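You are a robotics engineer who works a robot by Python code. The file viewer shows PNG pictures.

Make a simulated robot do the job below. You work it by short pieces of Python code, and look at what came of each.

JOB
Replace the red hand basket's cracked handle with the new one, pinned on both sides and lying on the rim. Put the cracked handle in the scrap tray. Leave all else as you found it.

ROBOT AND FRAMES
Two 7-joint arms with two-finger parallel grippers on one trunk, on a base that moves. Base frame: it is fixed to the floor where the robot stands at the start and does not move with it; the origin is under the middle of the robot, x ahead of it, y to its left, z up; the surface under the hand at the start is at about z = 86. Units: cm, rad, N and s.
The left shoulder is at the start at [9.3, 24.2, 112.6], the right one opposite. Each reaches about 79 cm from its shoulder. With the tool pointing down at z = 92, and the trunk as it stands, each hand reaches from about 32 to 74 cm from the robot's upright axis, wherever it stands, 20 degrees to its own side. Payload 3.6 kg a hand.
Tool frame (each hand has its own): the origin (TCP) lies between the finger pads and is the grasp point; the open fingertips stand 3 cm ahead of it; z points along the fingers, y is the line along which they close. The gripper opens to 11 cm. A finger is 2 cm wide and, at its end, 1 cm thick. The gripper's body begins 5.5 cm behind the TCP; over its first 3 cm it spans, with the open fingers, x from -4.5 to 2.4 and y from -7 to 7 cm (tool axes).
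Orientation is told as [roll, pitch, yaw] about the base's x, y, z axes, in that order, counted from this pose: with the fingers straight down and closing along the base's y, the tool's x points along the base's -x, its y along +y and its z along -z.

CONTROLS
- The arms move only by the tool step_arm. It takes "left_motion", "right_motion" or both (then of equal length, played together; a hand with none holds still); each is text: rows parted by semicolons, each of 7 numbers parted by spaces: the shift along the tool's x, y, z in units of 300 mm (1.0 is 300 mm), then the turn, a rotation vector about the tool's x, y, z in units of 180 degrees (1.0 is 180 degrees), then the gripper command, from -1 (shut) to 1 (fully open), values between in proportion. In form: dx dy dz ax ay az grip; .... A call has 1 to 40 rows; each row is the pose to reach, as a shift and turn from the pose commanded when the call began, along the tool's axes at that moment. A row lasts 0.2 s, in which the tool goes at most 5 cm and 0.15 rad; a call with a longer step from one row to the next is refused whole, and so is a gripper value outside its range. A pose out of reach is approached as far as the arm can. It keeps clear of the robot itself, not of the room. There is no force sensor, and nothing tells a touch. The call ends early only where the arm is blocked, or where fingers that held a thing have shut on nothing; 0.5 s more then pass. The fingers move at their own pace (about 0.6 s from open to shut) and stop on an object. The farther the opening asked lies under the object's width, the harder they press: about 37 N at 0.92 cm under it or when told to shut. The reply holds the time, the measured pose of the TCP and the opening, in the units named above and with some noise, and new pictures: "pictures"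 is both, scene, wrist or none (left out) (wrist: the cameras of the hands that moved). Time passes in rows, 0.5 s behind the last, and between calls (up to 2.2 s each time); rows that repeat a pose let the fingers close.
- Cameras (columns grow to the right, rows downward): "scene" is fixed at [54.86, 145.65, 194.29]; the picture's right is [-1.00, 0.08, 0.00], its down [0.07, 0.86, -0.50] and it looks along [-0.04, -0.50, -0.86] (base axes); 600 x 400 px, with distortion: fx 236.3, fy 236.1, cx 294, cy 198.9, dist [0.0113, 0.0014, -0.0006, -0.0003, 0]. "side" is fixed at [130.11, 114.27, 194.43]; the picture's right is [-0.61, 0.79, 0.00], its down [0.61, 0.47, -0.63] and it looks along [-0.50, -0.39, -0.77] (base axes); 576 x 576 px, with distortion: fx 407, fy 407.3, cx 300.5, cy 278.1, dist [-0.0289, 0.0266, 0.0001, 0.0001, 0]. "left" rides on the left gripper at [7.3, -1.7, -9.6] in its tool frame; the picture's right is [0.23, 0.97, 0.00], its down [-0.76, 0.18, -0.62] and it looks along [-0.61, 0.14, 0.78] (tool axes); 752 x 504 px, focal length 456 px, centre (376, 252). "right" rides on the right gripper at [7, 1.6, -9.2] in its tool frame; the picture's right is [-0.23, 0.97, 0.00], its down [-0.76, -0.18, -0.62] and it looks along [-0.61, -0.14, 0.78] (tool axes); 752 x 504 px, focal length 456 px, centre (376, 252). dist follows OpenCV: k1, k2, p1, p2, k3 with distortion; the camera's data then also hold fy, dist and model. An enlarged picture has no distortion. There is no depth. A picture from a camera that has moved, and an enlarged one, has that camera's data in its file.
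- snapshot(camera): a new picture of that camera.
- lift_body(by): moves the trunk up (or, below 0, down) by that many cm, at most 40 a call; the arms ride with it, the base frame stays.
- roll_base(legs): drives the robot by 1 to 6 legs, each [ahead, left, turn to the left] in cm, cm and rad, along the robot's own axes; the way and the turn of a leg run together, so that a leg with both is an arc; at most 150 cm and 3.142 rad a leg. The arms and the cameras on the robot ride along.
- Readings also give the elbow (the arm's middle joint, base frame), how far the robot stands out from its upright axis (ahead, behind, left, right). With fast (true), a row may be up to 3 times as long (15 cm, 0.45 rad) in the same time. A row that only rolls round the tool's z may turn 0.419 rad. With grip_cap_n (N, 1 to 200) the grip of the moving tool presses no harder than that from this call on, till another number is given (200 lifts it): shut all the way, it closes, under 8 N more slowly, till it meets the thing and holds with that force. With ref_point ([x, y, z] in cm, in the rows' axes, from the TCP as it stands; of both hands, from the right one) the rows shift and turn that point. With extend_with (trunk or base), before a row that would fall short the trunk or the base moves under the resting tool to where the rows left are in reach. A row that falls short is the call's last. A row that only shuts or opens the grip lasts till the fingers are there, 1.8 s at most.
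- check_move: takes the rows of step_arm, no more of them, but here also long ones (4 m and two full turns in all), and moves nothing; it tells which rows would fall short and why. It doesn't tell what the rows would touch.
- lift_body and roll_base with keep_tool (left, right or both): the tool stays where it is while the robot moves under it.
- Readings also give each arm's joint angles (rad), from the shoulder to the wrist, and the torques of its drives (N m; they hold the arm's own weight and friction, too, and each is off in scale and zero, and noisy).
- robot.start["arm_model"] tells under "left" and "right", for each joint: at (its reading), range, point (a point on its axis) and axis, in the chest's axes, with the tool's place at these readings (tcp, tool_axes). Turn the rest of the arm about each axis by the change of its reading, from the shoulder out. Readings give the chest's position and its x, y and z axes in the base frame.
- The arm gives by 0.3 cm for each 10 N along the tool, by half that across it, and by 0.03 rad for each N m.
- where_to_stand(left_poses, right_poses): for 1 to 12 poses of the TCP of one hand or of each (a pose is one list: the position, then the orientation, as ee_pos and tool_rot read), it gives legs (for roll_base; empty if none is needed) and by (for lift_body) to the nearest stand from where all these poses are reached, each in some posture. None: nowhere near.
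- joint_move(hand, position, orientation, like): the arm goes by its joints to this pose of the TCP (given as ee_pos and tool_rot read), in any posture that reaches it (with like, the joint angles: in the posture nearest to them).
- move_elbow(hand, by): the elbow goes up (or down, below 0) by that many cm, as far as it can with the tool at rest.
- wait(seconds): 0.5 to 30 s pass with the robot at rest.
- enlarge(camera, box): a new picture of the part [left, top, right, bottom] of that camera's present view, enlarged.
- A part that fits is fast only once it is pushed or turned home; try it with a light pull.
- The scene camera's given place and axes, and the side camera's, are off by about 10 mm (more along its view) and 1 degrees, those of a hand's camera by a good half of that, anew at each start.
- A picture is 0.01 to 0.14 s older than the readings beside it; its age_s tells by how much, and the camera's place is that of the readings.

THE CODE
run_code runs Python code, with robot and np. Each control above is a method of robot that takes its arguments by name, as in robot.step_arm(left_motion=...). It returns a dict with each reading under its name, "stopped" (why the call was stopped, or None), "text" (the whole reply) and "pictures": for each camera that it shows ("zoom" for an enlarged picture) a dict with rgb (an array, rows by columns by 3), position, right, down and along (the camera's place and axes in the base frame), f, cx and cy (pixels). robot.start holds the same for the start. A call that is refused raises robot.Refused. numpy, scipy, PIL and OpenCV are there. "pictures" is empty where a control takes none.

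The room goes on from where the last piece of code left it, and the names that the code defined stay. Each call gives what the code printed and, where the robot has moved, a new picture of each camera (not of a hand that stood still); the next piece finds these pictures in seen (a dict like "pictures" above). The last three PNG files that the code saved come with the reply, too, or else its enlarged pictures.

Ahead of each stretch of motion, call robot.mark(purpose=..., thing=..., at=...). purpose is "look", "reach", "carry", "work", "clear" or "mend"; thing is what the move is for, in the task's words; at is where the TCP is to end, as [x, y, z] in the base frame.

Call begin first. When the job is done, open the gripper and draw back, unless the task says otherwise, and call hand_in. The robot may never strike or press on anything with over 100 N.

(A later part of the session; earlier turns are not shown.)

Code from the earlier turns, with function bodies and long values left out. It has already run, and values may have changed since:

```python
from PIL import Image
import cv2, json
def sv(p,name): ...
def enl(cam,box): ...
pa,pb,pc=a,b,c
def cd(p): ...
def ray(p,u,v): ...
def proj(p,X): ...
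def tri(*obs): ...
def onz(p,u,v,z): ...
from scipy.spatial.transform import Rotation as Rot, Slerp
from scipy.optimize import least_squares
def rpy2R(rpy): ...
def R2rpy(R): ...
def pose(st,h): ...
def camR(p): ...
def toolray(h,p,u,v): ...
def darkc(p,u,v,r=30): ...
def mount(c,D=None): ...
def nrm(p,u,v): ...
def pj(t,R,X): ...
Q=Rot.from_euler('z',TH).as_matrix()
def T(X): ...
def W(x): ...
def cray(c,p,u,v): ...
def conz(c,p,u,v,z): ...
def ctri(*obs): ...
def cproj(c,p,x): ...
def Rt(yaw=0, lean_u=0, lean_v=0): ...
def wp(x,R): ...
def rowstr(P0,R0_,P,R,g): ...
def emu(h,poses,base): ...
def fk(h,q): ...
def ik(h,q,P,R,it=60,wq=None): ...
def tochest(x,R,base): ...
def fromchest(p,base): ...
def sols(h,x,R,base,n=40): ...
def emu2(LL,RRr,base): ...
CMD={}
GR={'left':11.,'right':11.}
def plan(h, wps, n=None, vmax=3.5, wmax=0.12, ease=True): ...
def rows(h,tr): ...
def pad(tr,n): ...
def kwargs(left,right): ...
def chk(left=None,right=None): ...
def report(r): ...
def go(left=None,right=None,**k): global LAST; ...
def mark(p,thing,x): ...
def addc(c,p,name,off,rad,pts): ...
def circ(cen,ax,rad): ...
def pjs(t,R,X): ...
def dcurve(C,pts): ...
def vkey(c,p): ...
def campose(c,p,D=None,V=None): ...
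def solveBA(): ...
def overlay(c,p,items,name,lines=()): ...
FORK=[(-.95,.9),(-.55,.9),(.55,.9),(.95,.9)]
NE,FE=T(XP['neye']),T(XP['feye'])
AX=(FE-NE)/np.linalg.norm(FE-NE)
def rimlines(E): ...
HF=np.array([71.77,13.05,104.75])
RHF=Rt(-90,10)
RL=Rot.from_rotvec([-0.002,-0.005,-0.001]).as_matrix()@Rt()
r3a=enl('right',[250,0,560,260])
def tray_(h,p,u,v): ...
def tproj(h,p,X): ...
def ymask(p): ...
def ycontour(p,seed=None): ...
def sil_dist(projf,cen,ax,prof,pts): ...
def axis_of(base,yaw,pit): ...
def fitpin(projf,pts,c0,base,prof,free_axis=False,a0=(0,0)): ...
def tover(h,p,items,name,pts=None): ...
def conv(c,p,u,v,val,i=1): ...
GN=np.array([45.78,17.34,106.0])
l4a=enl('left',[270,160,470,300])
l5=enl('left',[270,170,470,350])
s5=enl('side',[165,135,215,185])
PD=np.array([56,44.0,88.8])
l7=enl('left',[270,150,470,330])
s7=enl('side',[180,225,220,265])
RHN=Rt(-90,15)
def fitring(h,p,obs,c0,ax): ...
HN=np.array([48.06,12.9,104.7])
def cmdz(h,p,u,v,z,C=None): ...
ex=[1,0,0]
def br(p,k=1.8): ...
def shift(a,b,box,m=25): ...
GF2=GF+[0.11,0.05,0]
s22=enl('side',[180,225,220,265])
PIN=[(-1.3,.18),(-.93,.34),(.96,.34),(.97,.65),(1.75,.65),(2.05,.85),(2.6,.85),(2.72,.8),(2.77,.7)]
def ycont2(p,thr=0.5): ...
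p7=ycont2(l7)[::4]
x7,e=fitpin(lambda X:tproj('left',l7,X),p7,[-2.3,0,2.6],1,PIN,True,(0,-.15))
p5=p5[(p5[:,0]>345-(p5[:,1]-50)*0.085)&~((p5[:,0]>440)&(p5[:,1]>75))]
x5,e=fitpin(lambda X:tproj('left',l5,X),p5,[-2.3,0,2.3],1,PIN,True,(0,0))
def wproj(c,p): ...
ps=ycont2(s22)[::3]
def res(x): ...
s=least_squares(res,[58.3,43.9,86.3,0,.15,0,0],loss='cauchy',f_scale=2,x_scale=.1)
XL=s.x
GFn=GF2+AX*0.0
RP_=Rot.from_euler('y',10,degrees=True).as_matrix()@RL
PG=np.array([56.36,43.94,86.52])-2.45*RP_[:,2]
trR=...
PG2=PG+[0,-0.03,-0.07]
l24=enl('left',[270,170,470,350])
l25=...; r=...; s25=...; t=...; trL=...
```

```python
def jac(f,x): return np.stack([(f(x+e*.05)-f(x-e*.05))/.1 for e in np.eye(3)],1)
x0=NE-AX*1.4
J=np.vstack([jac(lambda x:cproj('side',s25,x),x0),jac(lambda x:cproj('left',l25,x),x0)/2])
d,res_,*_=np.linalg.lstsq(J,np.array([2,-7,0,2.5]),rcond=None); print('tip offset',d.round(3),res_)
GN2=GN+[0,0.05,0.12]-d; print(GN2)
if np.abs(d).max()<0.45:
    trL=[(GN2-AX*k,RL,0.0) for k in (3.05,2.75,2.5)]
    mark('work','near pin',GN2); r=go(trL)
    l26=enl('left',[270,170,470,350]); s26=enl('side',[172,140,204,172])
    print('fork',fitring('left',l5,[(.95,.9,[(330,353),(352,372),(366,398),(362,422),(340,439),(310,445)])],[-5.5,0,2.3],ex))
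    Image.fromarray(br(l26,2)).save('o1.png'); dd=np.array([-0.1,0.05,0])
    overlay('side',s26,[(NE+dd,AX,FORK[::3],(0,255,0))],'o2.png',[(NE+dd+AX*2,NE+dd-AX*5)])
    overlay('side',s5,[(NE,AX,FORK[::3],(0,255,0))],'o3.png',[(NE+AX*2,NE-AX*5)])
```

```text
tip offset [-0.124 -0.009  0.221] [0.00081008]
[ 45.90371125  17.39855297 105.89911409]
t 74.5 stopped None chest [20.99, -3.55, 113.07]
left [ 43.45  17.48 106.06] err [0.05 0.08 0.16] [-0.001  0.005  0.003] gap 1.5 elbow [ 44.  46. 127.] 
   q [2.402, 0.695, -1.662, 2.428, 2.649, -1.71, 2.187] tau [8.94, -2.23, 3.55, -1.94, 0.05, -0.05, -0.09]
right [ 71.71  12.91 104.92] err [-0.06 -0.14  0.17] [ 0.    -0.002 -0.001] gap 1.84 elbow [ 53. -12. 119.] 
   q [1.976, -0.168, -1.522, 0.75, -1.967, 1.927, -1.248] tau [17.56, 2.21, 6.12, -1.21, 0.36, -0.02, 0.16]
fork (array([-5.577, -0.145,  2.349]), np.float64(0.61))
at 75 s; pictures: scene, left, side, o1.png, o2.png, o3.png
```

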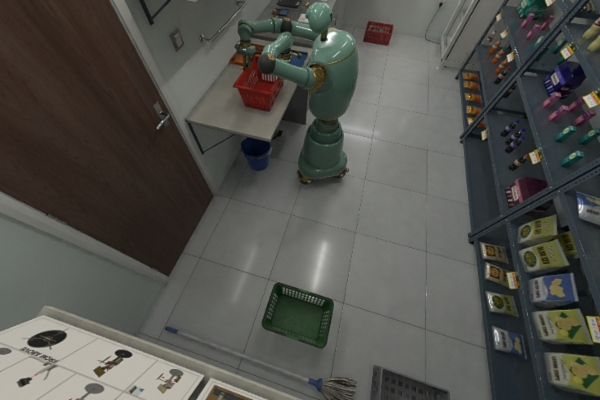

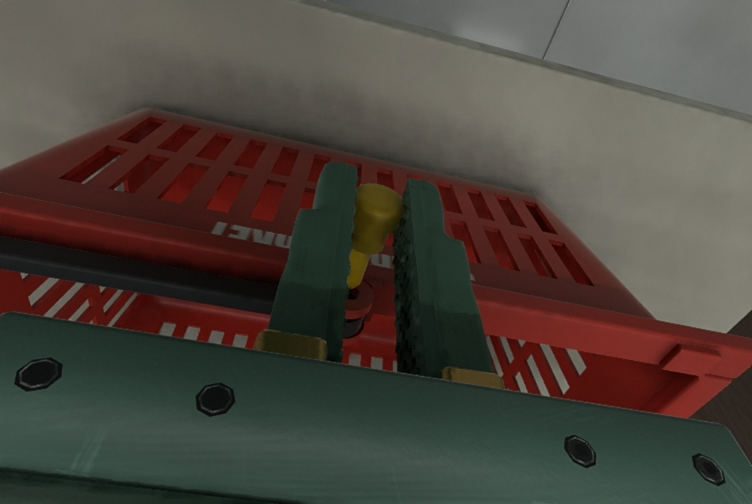

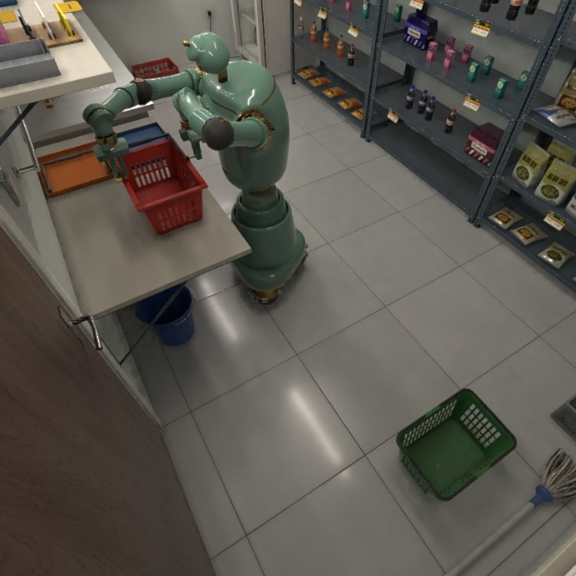

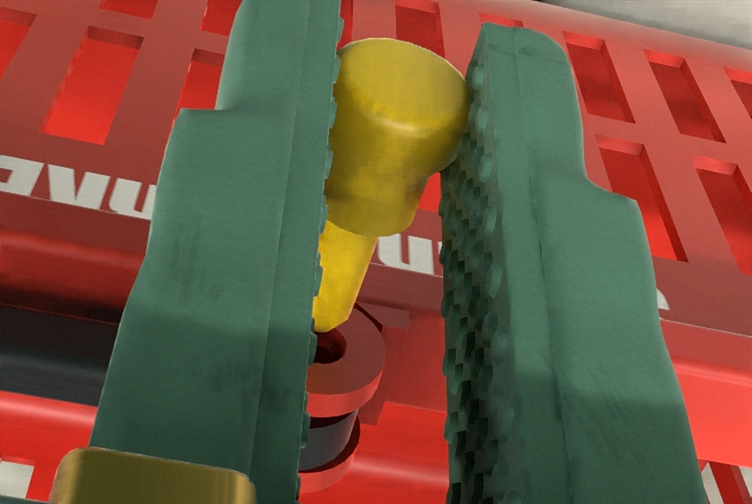

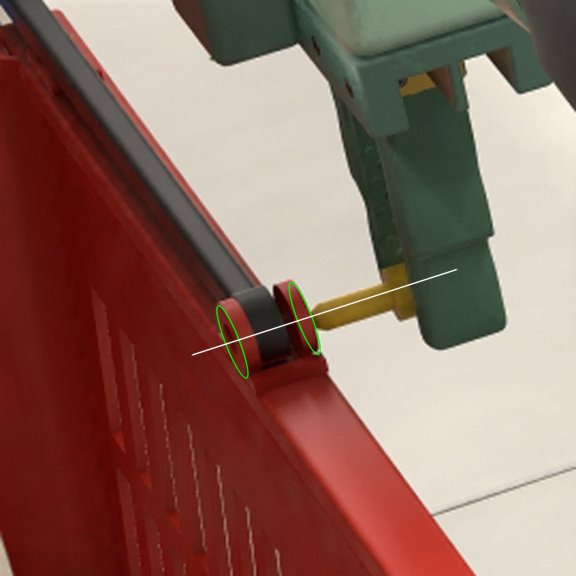

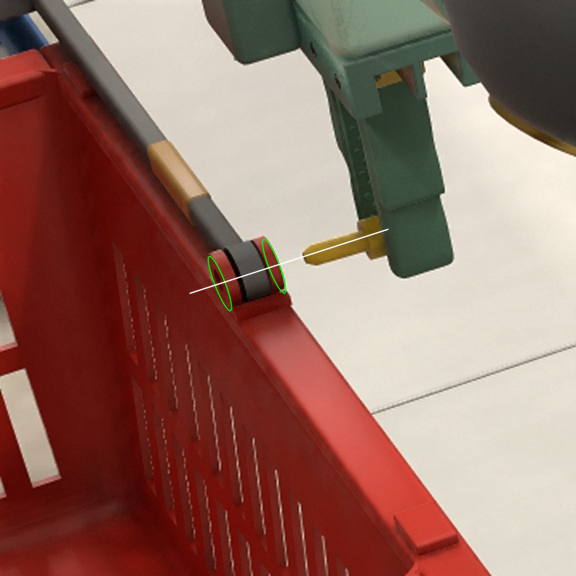

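```python
GN2=GN2+[0,-0.04,0]
trL=[(GN2-AX*k,RL,0.0) for k in (2.25,1.95,1.65,1.35,1.05,0.85)]
mark('work','near pin',GN2); r=go(trL)
l27=enl('left',[270,160,470,300]); s27=enl('side',[172,140,204,172])
```

```text
t 76.0 stopped None chest [20.96, -3.55, 113.07]
left [ 44.36  17.5  106.02] err [-0.69  0.14  0.12] [0.001 0.024 0.002] gap 1.53 elbow [ 44.  46. 127.] 
   q [2.386, 0.693, -1.676, 2.386, 2.655, -1.73, 2.154] tau [10.65, 0.42, 3.35, -5.4, -3.04, -1.7, -0.23]
right [ 72.4   12.57 104.88] err [ 0.63 -0.48  0.13] [-0.002 -0.017 -0.014] gap 1.85 elbow [ 53. -12. 119.] 
   q [1.977, -0.171, -1.525, 0.731, -1.976, 1.918, -1.25] tau [16.87, -4.7, 7.91, 2.44, 3.79, 3.22, -0.41]
at 76 s; pictures: scene, right, left, side, 210_zoom.png, 211_zoom.png
```

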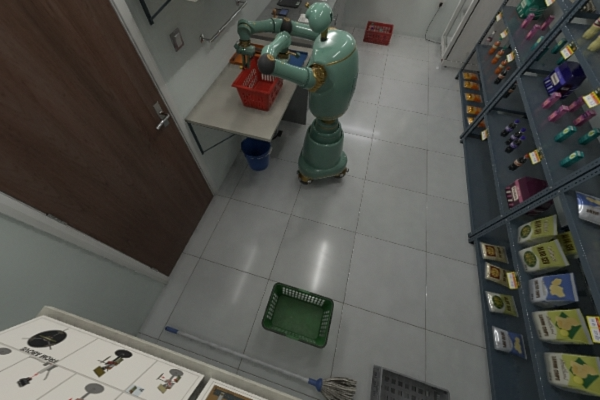

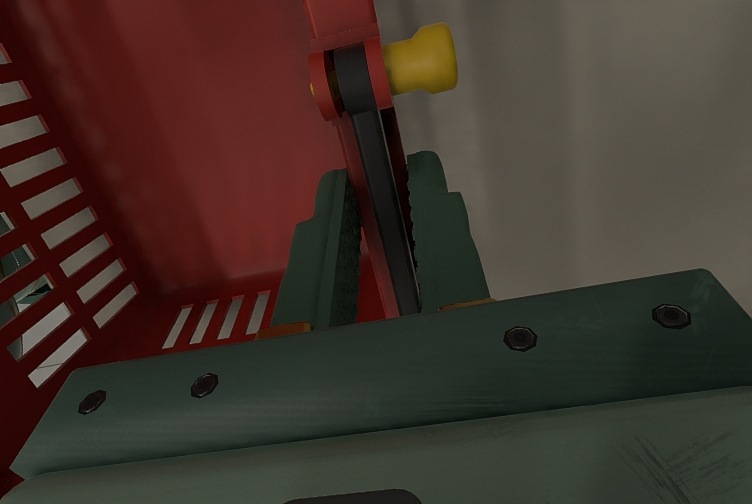

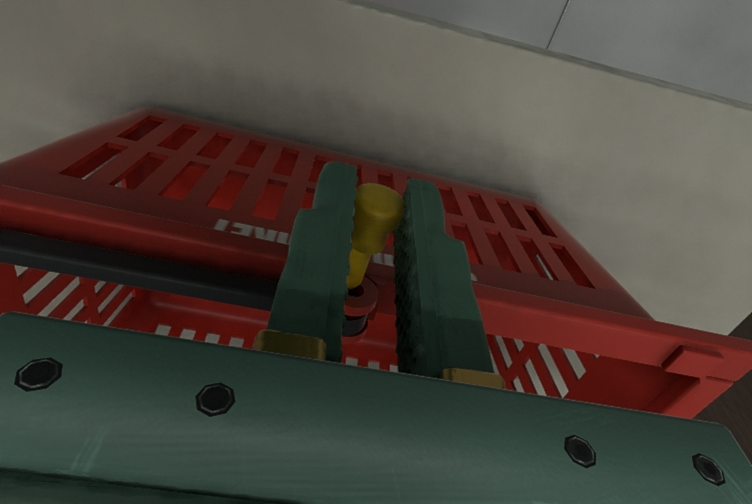

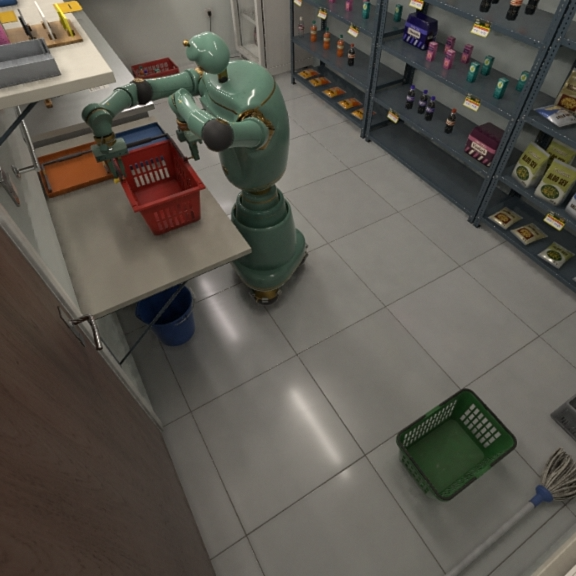

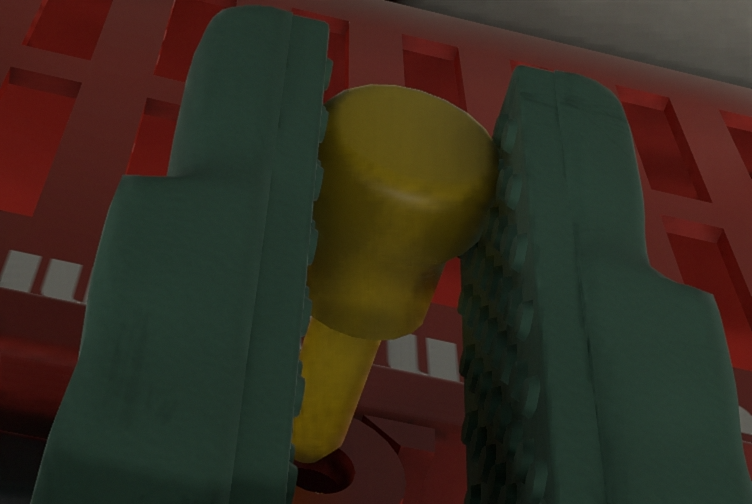

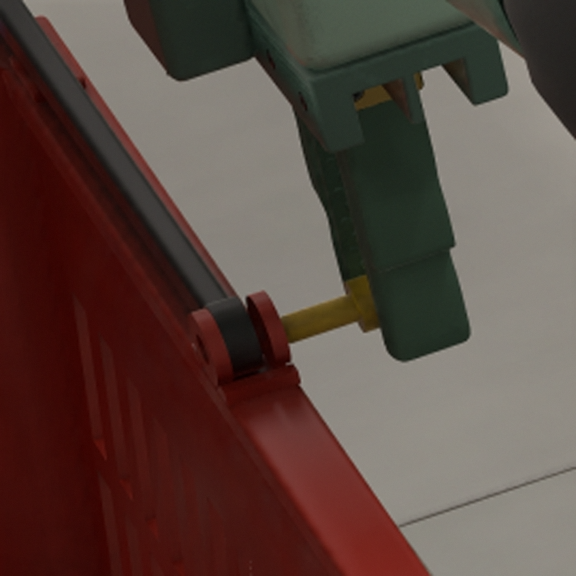

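```python
l28=enl('left',[300,250,420,340]); Image.fromarray(br(l28,3.2)).save('o1.png'); print(cd(l28))
s28=enl('side',[178,148,200,170]); Image.fromarray(br(s28,2)).save('o2.png')
```

```text
{'position': array([ 40.6 ,   1.24, 115.73]), 'right': array([0.1417, 0.9899, 0.0033]), 'down': array([ 0.7847, -0.1144,  0.6092]), 'along': array([ 0.6034, -0.0837, -0.793 ]), 'f': 2551.7, 'cx': 465.6, 'cy': 11.2, 'age_s': 0.025}
at 76 s; pictures: o1.png, o2.png
```

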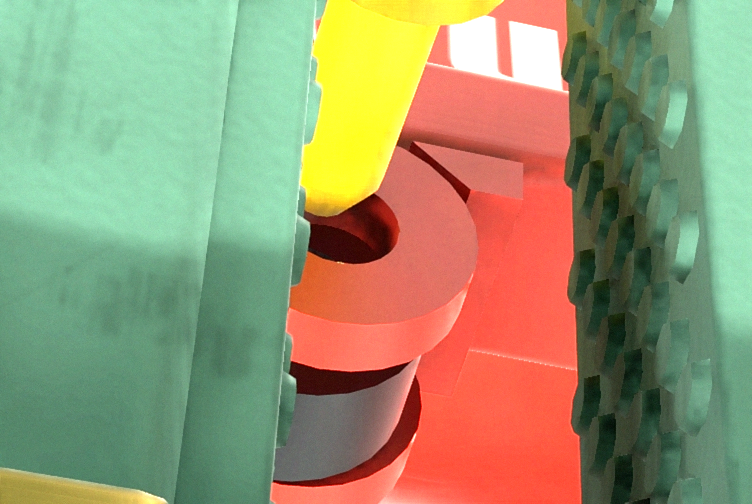

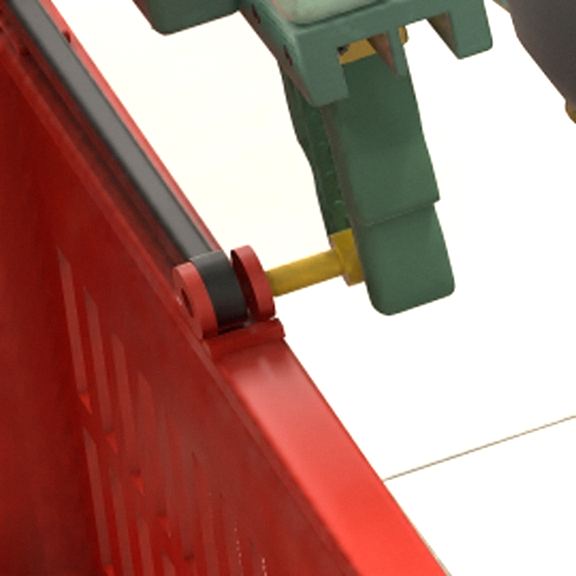

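```python
def onx(p,u,v,x):
    o,d=tray_('left',p,u,v); return (o+d*(x-o[0])/d[0]).round(3)
print('hole',onx(l28,350,227,-3.55),'tip',onx(l28,326,200,-3.55))
GN3=GN2+[0,0.1,0.25]
trL=[(GN2-AX*k,RL,0.0) for k in (1.3,1.9,2.35)]+[((GN2+GN3)/2-AX*2.45,RL,0),(GN3-AX*2.45,RL,0)]
mark('mend','near pin',trL[-1][0]); r=go(trL)
l29=enl('left',[300,250,420,340]); s29=enl('side',[172,140,204,172])
Image.fromarray(br(l29,2.6)).save('o1.png'); Image.fromarray(cv2.resize(br(s29,1.7)[240:400,200:440],None,fx=4,fy=4,interpolation=cv2.INTER_CUBIC)).save('o2.png')
```

```text
hole [-3.55   0.1    2.366] tip [-3.55  -0.069  2.576]
t 77.3 stopped None chest [21.0, -3.56, 113.07]
left [ 43.41  17.56 106.15] err [-0.05  0.1   0.  ] [-0.     0.002  0.001] gap 1.53 elbow [ 43.  46. 128.] 
   q [2.412, 0.695, -1.66, 2.426, 2.655, -1.709, 2.183] tau [9.12, -1.63, 2.99, -2.1, 0.2, -0.09, -0.16]
right [ 71.89  13.   104.97] err [ 0.12 -0.05  0.22] [-0.002 -0.009 -0.001] gap 1.84 elbow [ 53. -12. 119.] 
   q [1.977, -0.169, -1.524, 0.75, -1.97, 1.922, -1.244] tau [17.25, 1.65, 6.38, -1.09, 1.07, 0.6, -0.05]
at 77 s; pictures: scene, right, left, side, o1.png, o2.png
```

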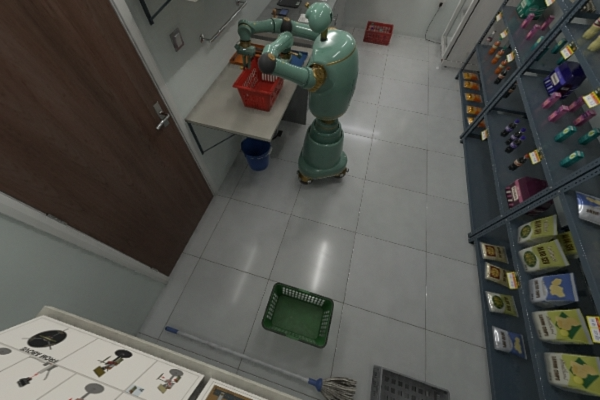

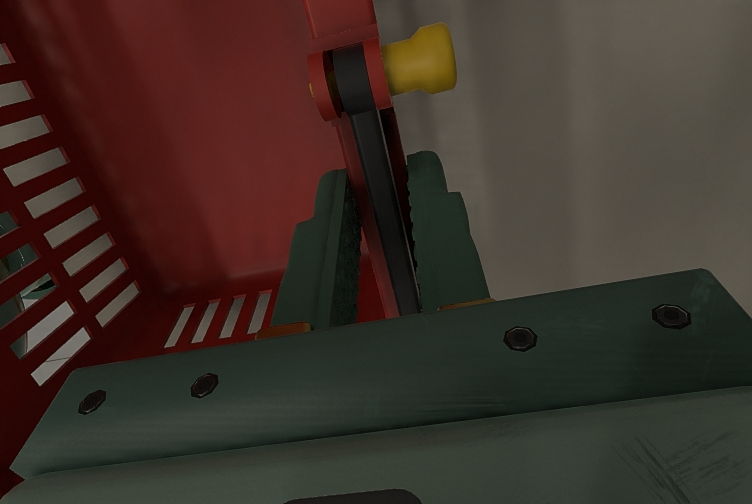

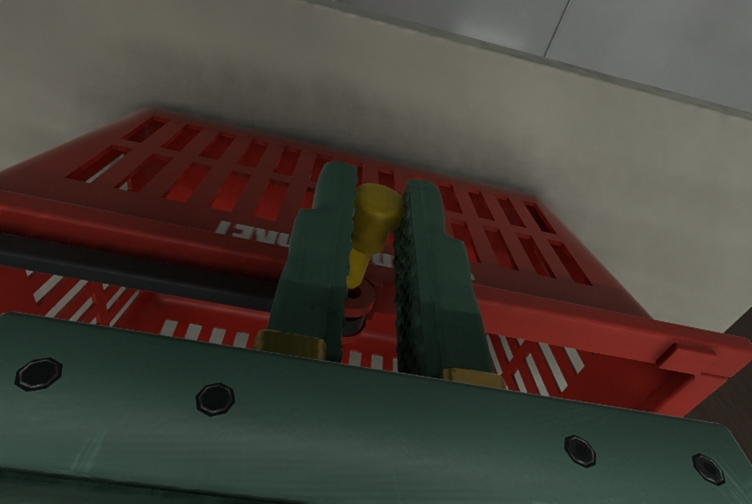

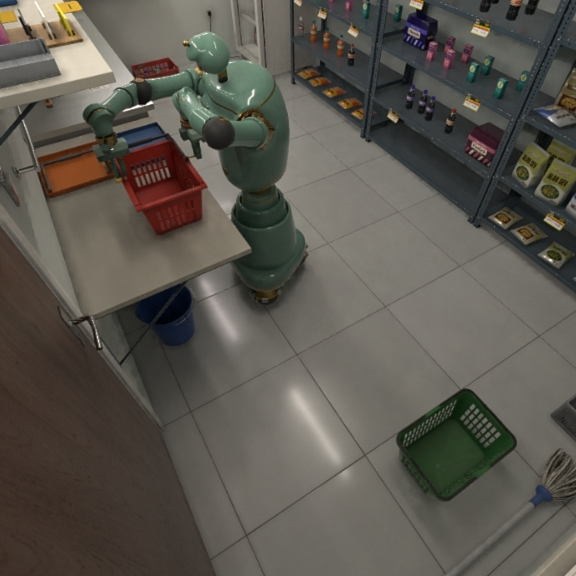

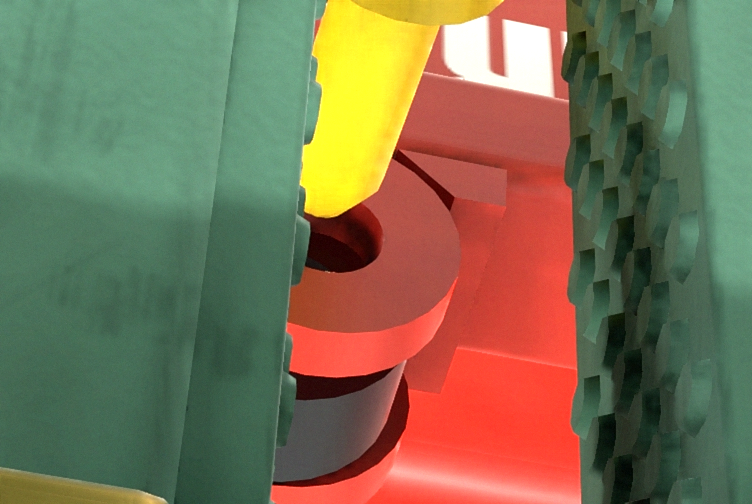

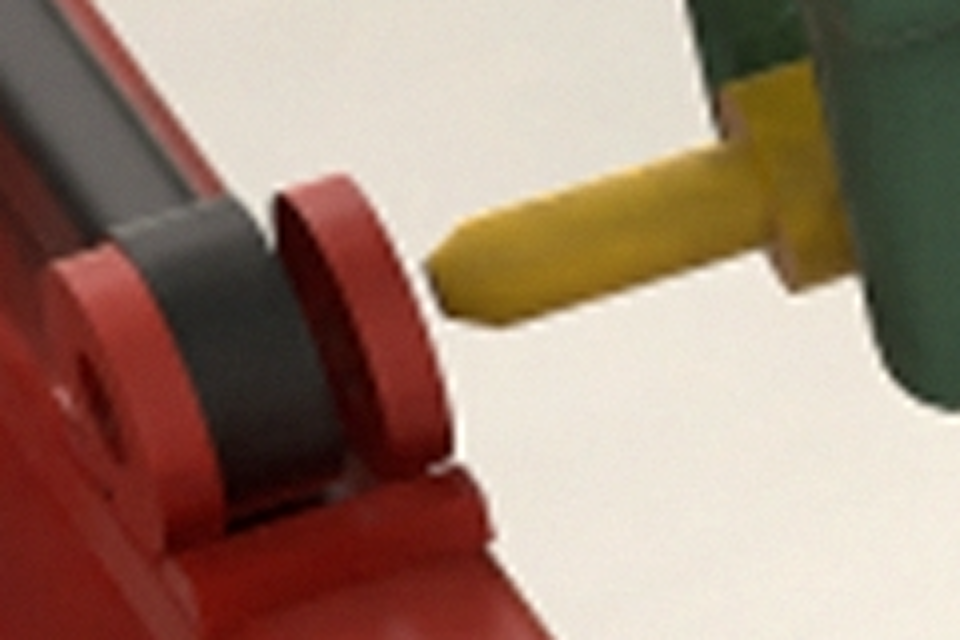

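```python
x0=NE-AX*1.1
J=np.vstack([jac(lambda x:cproj('side',s29,x),x0),jac(lambda x:cproj('left',l29,x),x0)/3])
d,res_,*_=np.linalg.lstsq(J,np.array([10.75,-7.25,-8/3,-35/3]),rcond=None); print('tip - hole',d.round(3),res_); print(J.round(1))
print('fork',fitring('left',l29,[(.95,.9,[(400,166),(430,191),(452,225),(459,262),(446,297),(410,322),(360,332),(310,328)]),(.95,.4,[(366,210),(382,240),(372,262),(342,272),(312,266)])],[-4.8,0,2.4],ex))
Image.fromarray(cv2.resize(br(s26,1.7)[240:400,200:440],None,fx=4,fy=4,interpolation=cv2.INTER_CUBIC)).save('o2.png')
```

```text
tip - hole [-0.325 -0.11   0.037] [0.27883578]
[[-37.9  14.9  -8.5]
 [ 12.2  20.1 -34.6]
 [-10.2  51.5  -3.4]
 [ 37.4   9.5  35.7]]
fork (array([-4.752, -0.034,  2.563]), np.float64(1.64))
at 77 s; pictures: o2.png
```

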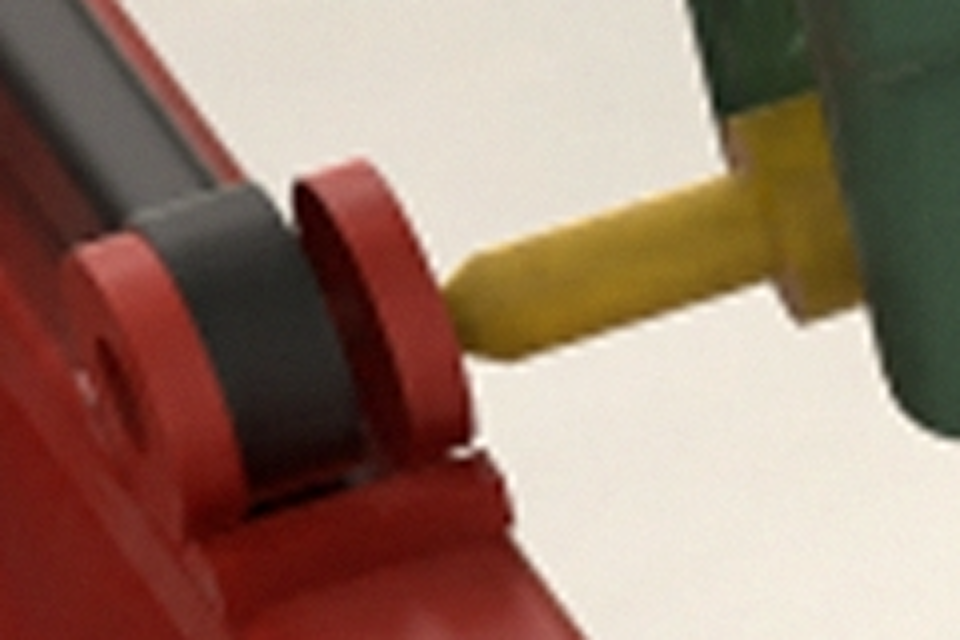

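```python
GN4=GN3+[0.14,0.09,-0.02]
trL=[(GN4-AX*k,RL,0.0) for k in (2.45,2.25,2.0,1.75,1.55)]
mark('work','near pin',GN4); r=go(trL)
l30=enl('left',[290,200,450,320]); s30=enl('side',[172,140,204,172])
Image.fromarray(br(l30,2.4)).save('o1.png'); Image.fromarray(cv2.resize(br(s30,1.7)[240:400,180:420],None,fx=3,fy=3,interpolation=cv2.INTER_CUBIC)).save('o2.png')
```

```text
t 78.7 stopped None chest [20.99, -3.56, 113.06]
left [ 44.42  17.57 106.2 ] err [-0.07  0.02  0.07] [-0.     0.003  0.001] gap 1.5 elbow [ 44.  46. 127.] 
   q [2.4, 0.698, -1.672, 2.396, 2.648, -1.726, 2.159] tau [9.4, -0.68, 3.41, -2.77, -0.4, -0.37, -0.13]
right [ 71.87  13.01 104.97] err [ 0.1  -0.04  0.22] [-0.002 -0.007 -0.001] gap 1.84 elbow [ 53. -12. 119.] 
   q [1.977, -0.169, -1.524, 0.749, -1.97, 1.923, -1.246] tau [17.12, 1.56, 6.73, -1.01, 1.15, 0.6, -0.05]
at 79 s; pictures: scene, left, side, o1.png, o2.png
```

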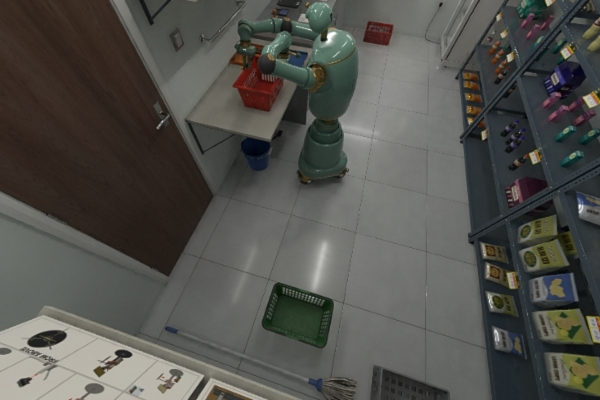

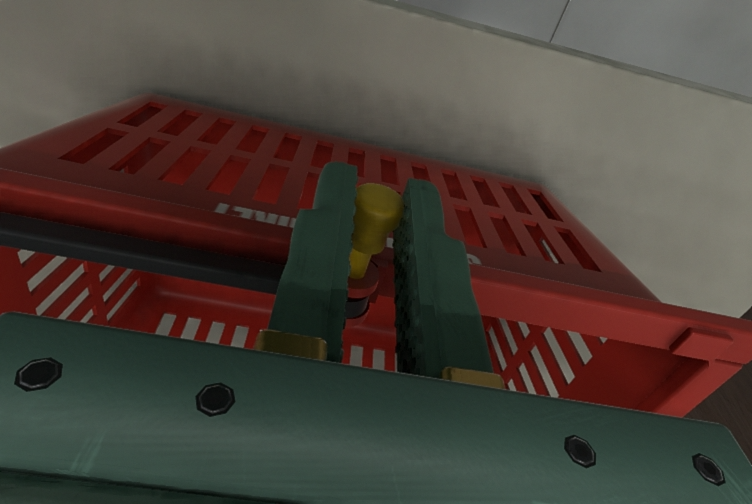

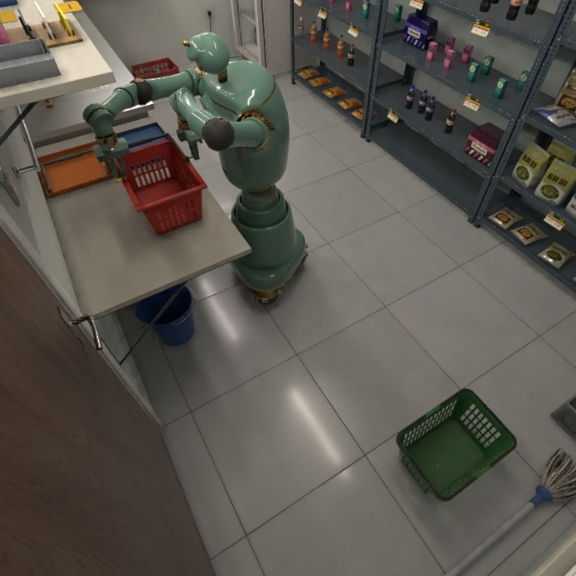

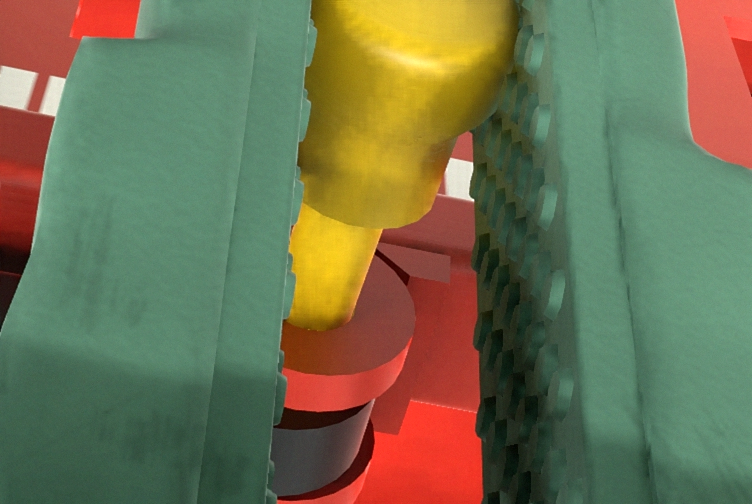

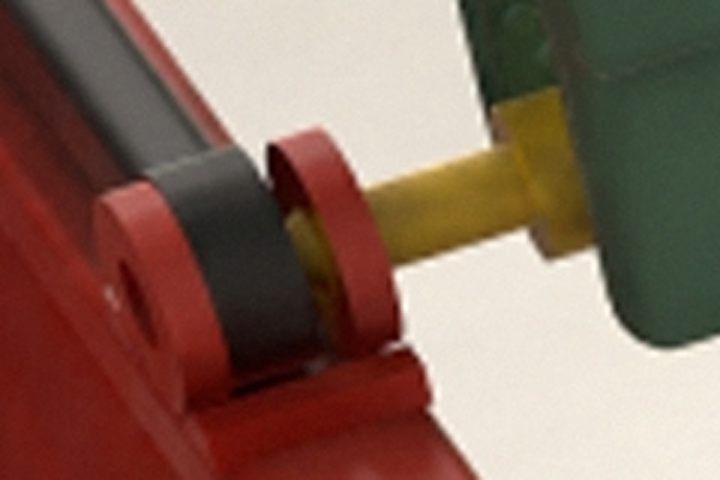

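```python
GN4=GN4+[0,-0.05,-0.03]
trL=[(GN4-AX*k,RL,0.0) for k in (1.35,1.1,0.85,0.6,0.4)]
mark('work','near pin',GN4); r=go(trL)
l31=enl('left',[270,160,470,300]); s31=enl('side',[172,140,204,172])
load=abs(r['left_joint torques'][4]); print('load',load)
Image.fromarray(br(l31,2.2)).save('o1.png'); Image.fromarray(cv2.resize(br(s31,1.7)[240:400,170:410],None,fx=3,fy=3,interpolation=cv2.INTER_CUBIC)).save('o2.png')
```

```text
t 79.9 stopped None chest [20.96, -3.54, 113.07]
left [ 45.44  17.45 106.11] err [-0.21 -0.05  0.01] [-0.     0.008  0.005] gap 1.51 elbow [ 44.  46. 127.] 
   q [2.386, 0.695, -1.684, 2.363, 2.641, -1.738, 2.14] tau [9.26, -1.54, 3.18, -3.69, -1.49, -0.62, -0.32]
right [ 71.88  13.01 104.9 ] err [ 0.11 -0.04  0.15] [-0.002 -0.007 -0.003] gap 1.84 elbow [ 52. -12. 119.] 
   q [1.977, -0.171, -1.525, 0.74, -1.97, 1.923, -1.251] tau [16.84, -0.33, 7.25, 0.09, 2.01, 1.39, -0.14]
load 1.49
at 80 s; pictures: scene, left, side, o1.png, o2.png
```

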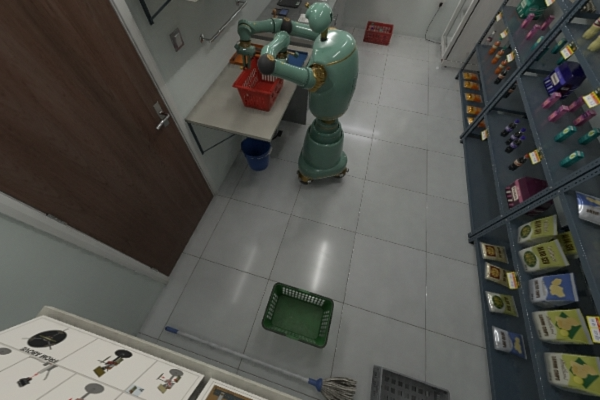

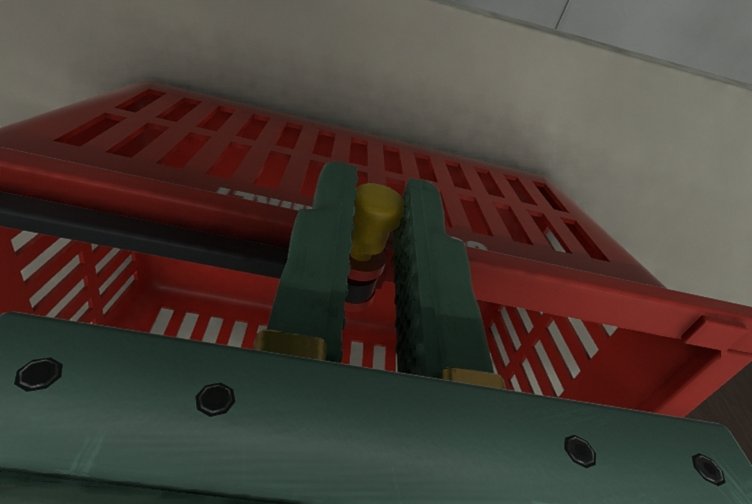

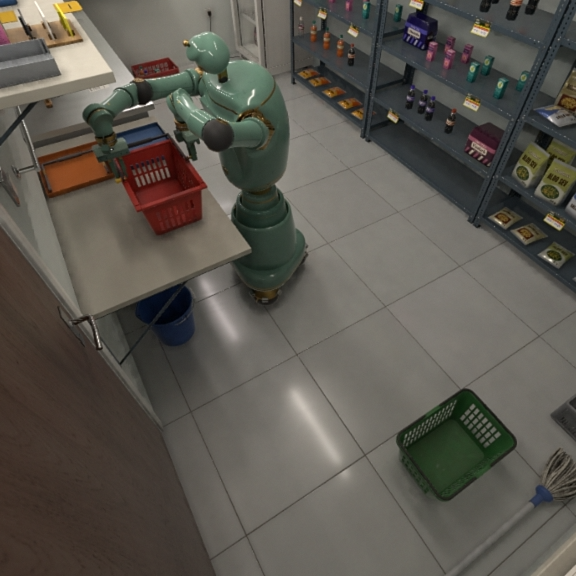

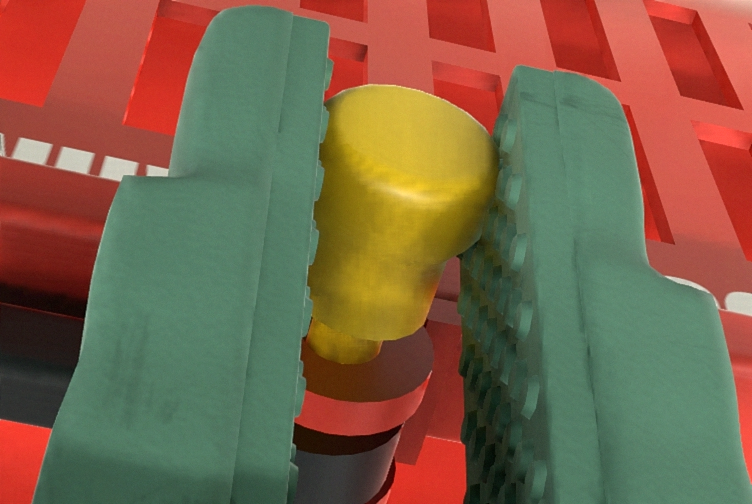

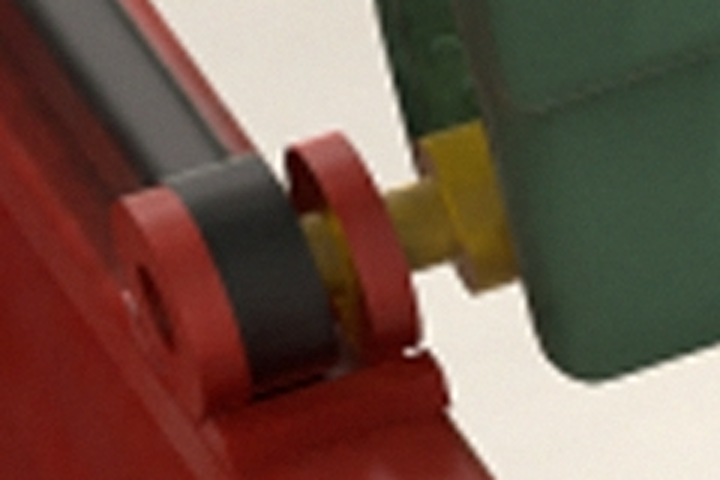

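```python
trL=[(GN4-AX*k,RL,0.0) for k in (0.2,-0.05,-0.3,-0.55,-0.8,-1.0)]
mark('work','near pin',GN4); r=go(trL)
l32=enl('left',[270,160,470,300]); s32=enl('side',[172,140,204,172])
Image.fromarray(np.hstack([br(l4a,2.2)[:,200:600],br(l32,2.2)[:,200:600]])).save('o1.png'); Image.fromarray(cv2.resize(br(s32,1.7)[240:400,170:410],None,fx=3,fy=3,interpolation=cv2.INTER_CUBIC)).save('o2.png')
```

```text
t 81.4 stopped None chest [20.99, -3.54, 113.06]
left [ 46.49  17.48 106.18] err [-0.56 -0.02  0.08] [0.002 0.022 0.004] gap 1.5 elbow [ 44.  46. 127.] 
   q [2.374, 0.691, -1.695, 2.323, 2.648, -1.758, 2.108] tau [11.17, -0.55, 4.44, -5.93, -3.17, -1.36, -0.29]
right [ 72.27  12.74 104.91] err [ 0.5  -0.31  0.16] [-0.005 -0.017 -0.012] gap 1.85 elbow [ 52. -12. 119.] 
   q [1.977, -0.171, -1.527, 0.73, -1.974, 1.922, -1.251] tau [16.69, -5.09, 8.08, 2.8, 3.85, 3.13, -0.21]
at 81 s; pictures: scene, right, left, side, o1.png, o2.png
```

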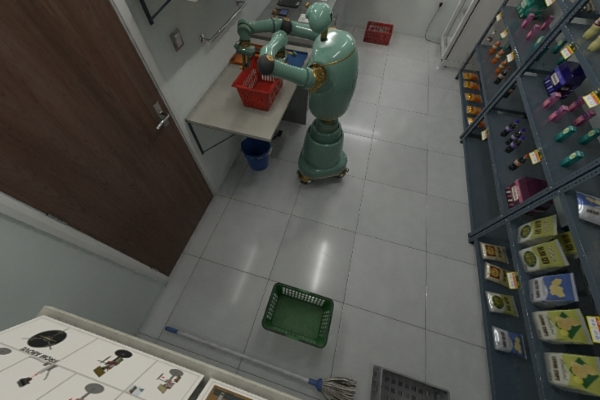

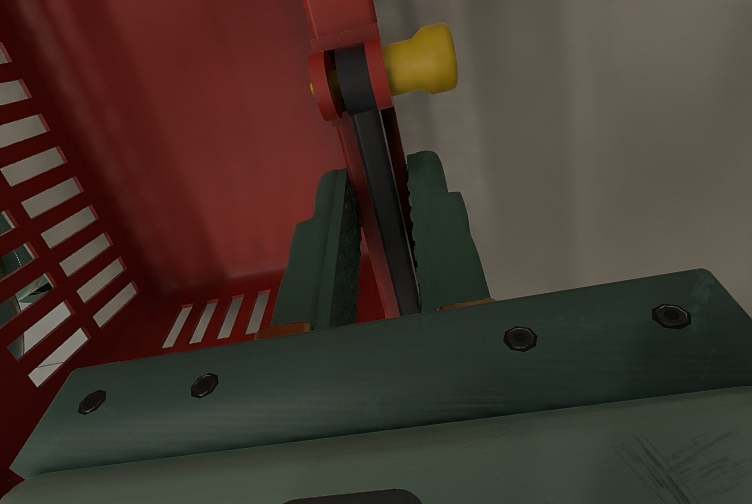

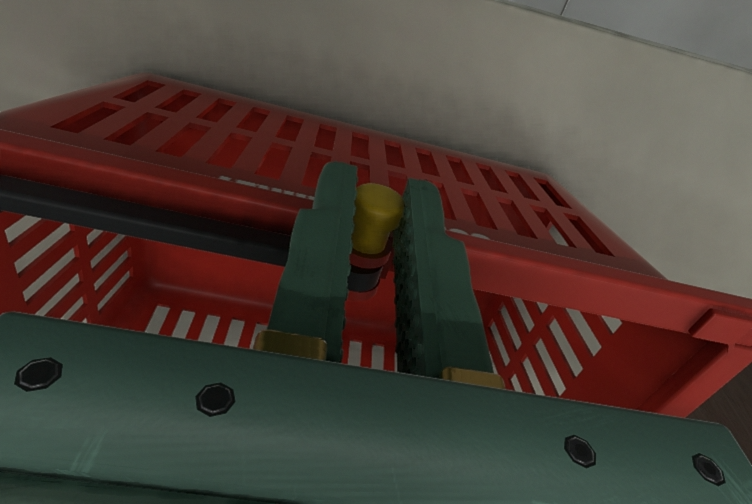

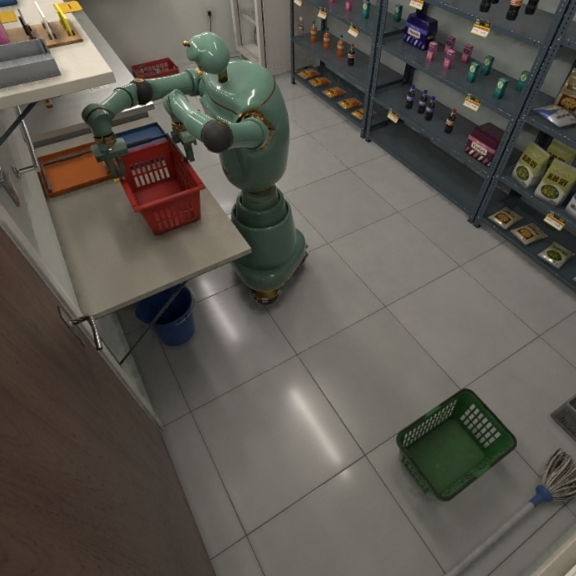

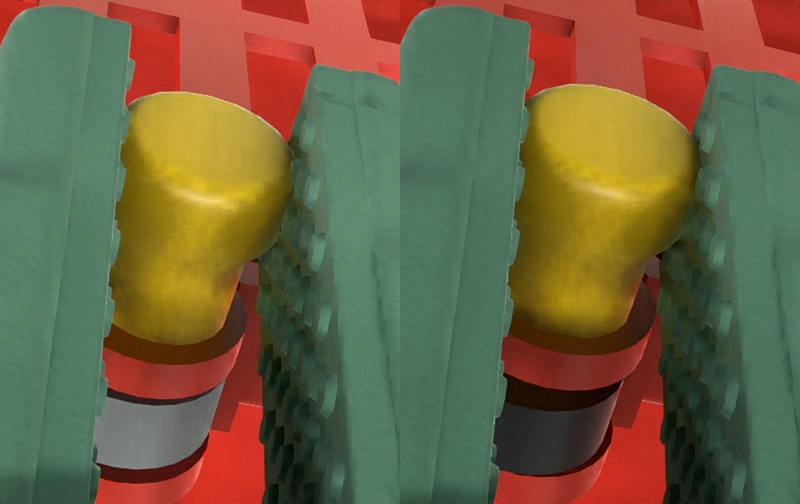

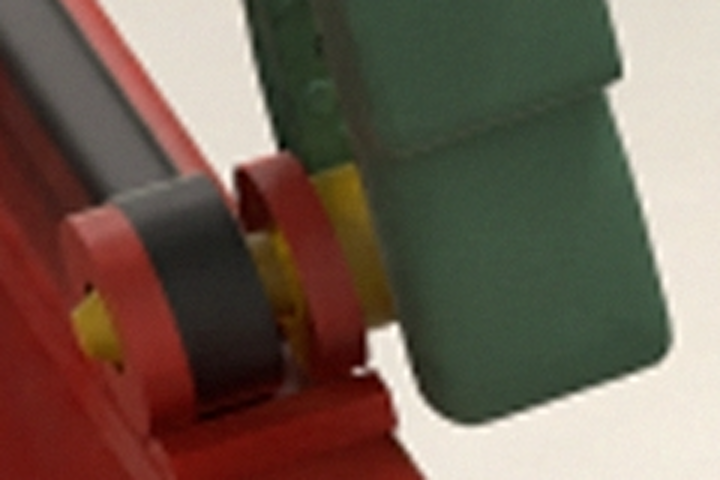

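```python
trL=[(GN4-AX*k,RL,0.0) for k in (-0.7,-0.25,0.15,0.38)]
mark('work','near pin',GN4); r=go(trL)
l33=enl('left',[270,160,470,300]); s33=enl('side',[172,140,204,172]); print(shift(l32,l33,(310,345,450,400)))
Image.fromarray(np.hstack([br(l32,2.2)[:,200:600],br(l33,2.2)[:,200:600]])).save('o1.png'); Image.fromarray(cv2.resize(br(s33,1.7)[240:400,170:410],None,fx=3,fy=3,interpolation=cv2.INTER_CUBIC)).save('o2.png')
```

```text
t 82.4 stopped None chest [20.99, -3.56, 113.07]
left [ 45.81  17.48 106.27] err [ 0.14 -0.01  0.17] [-0.002  0.001  0.006] gap 1.51 elbow [ 44.  46. 127.] 
   q [2.388, 0.691, -1.688, 2.36, 2.628, -1.735, 2.138] tau [10.23, -2.34, 4.18, -1.61, 0.41, 0.2, -0.34]
right [ 71.58  13.05 104.92] err [-0.19  0.    0.17] [-0.001 -0.006  0.004] gap 1.84 elbow [ 52. -12. 119.] 
   q [1.977, -0.169, -1.524, 0.752, -1.969, 1.923, -1.248] tau [17.75, 2.31, 6.03, -1.92, 0.4, 0.11, 0.16]
(-2, 2, 0.965)
at 82 s; pictures: scene, right, left, side, o1.png, o2.png
```

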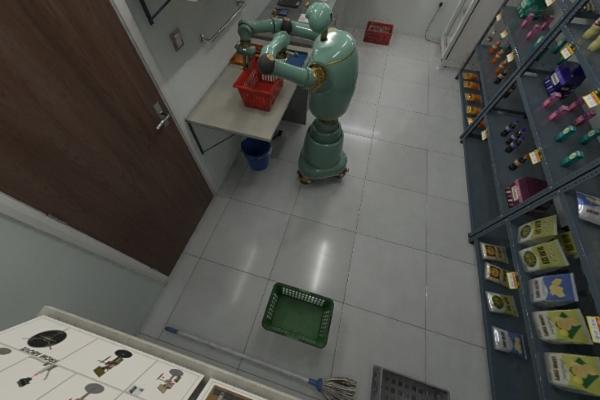

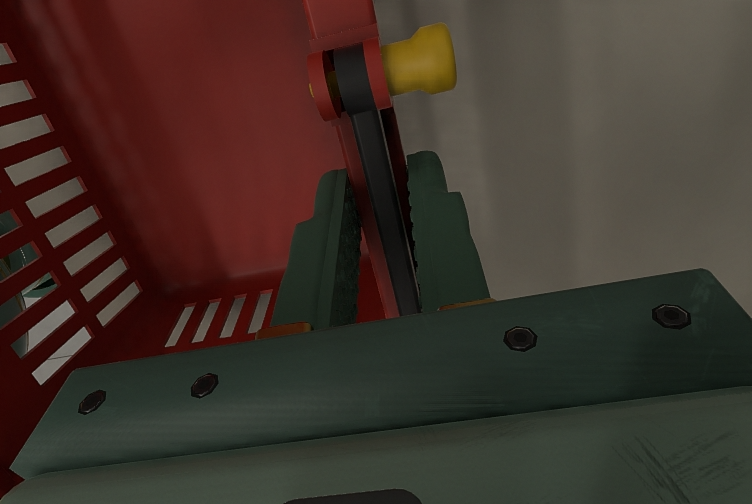

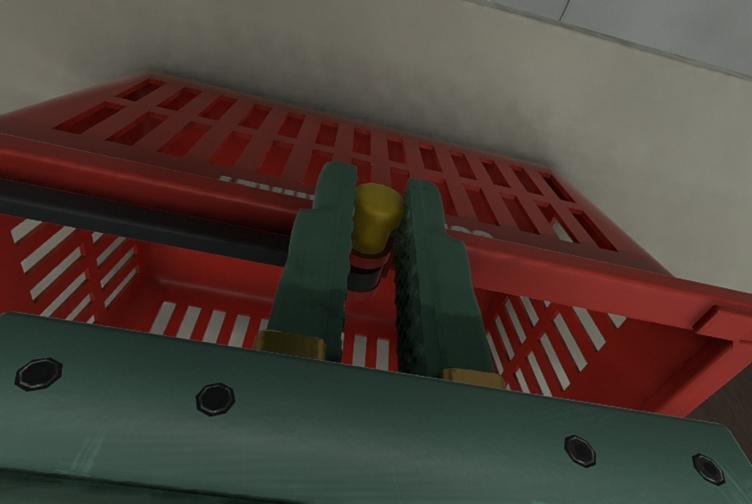

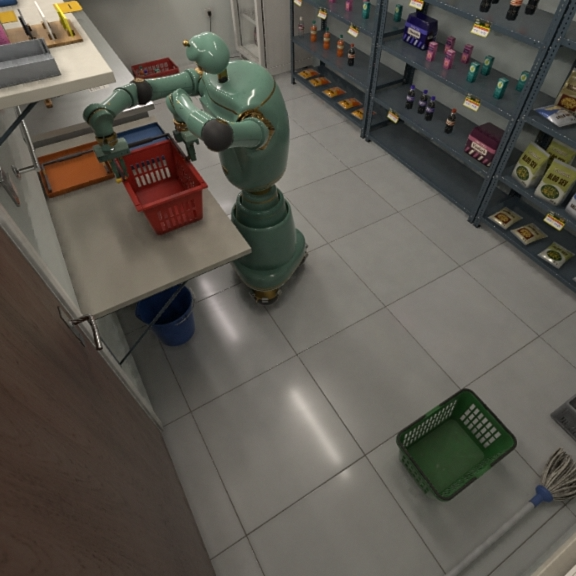

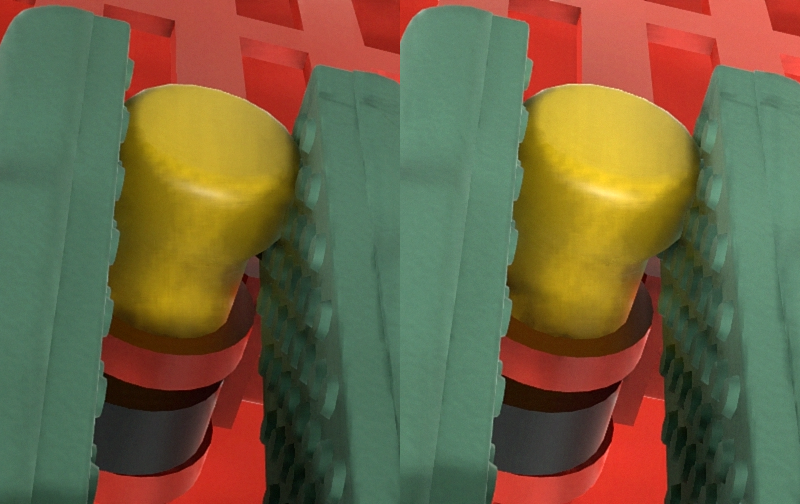

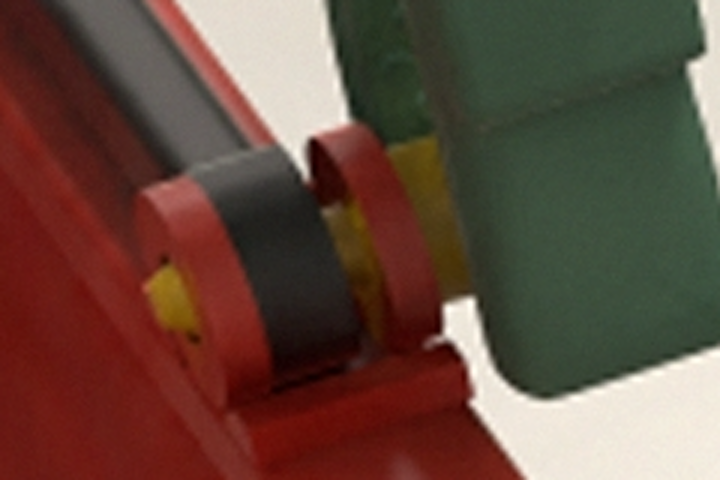

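```python
Gn=GN4-AX*0.15
mark('clear','red hand basket',[45,24,118])
gl,gr=GR['left'],GR['right']; cl=CMD['left']; CMD['left']=(Gn,RL); GR['left']=3.6; GR['right']=4.2
pR=plan('right',[([71.6,12.3,108.6],RHF,5),([66,4,115],RHF,9),([57,-10,118],RHF,11)])
pL=plan('left',[(Gn+[-.1,0,3.5],RL,4.5),([45,24,118],RL,11)],n=len(pR))
CMD['left']=cl; GR['left'],GR['right']=gl,gr
trL=[(Gn,RL,0),(Gn,RL,3.6)]+pL; trR=[(HF,RHF,0),(HF,RHF,4.2)]+pR
t=robot.check_move(**kwargs(trL,trR))['text']; print(t)
if t.startswith('every'):
    r=go(trL,trR)
    e1=enl('side',[108,164,140,196]); e2=enl('side',[172,142,204,174]); e3=enl('side',[30,100,230,260]); e4=enl('scene',[215,25,315,125])
    Image.fromarray(np.vstack([np.hstack([br(pa,1.4)[150:420,100:450],br(pb,1.4)[150:420,100:450]]),np.hstack([br(e1,1.4)[150:420,100:450],br(e2,1.4)[150:420,100:450]])])).save('o1.png'); Image.fromarray(br(e3,1.3)).save('o2.png'); Image.fromarray(br(e4,1.4)).save('o3.png')
```

```text
left hand would fall short: row 9, 10, 11, 12, 13, 14, 15 (row 9: joint 5 at its end (1 is at the shoulder); short by 1.5 cm and 0.0 rad; another posture of the arm reaches the last pose; with extend_with the robot looks for a place from which the rows are in reach)
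at 82 s; pictures: scene, side
```

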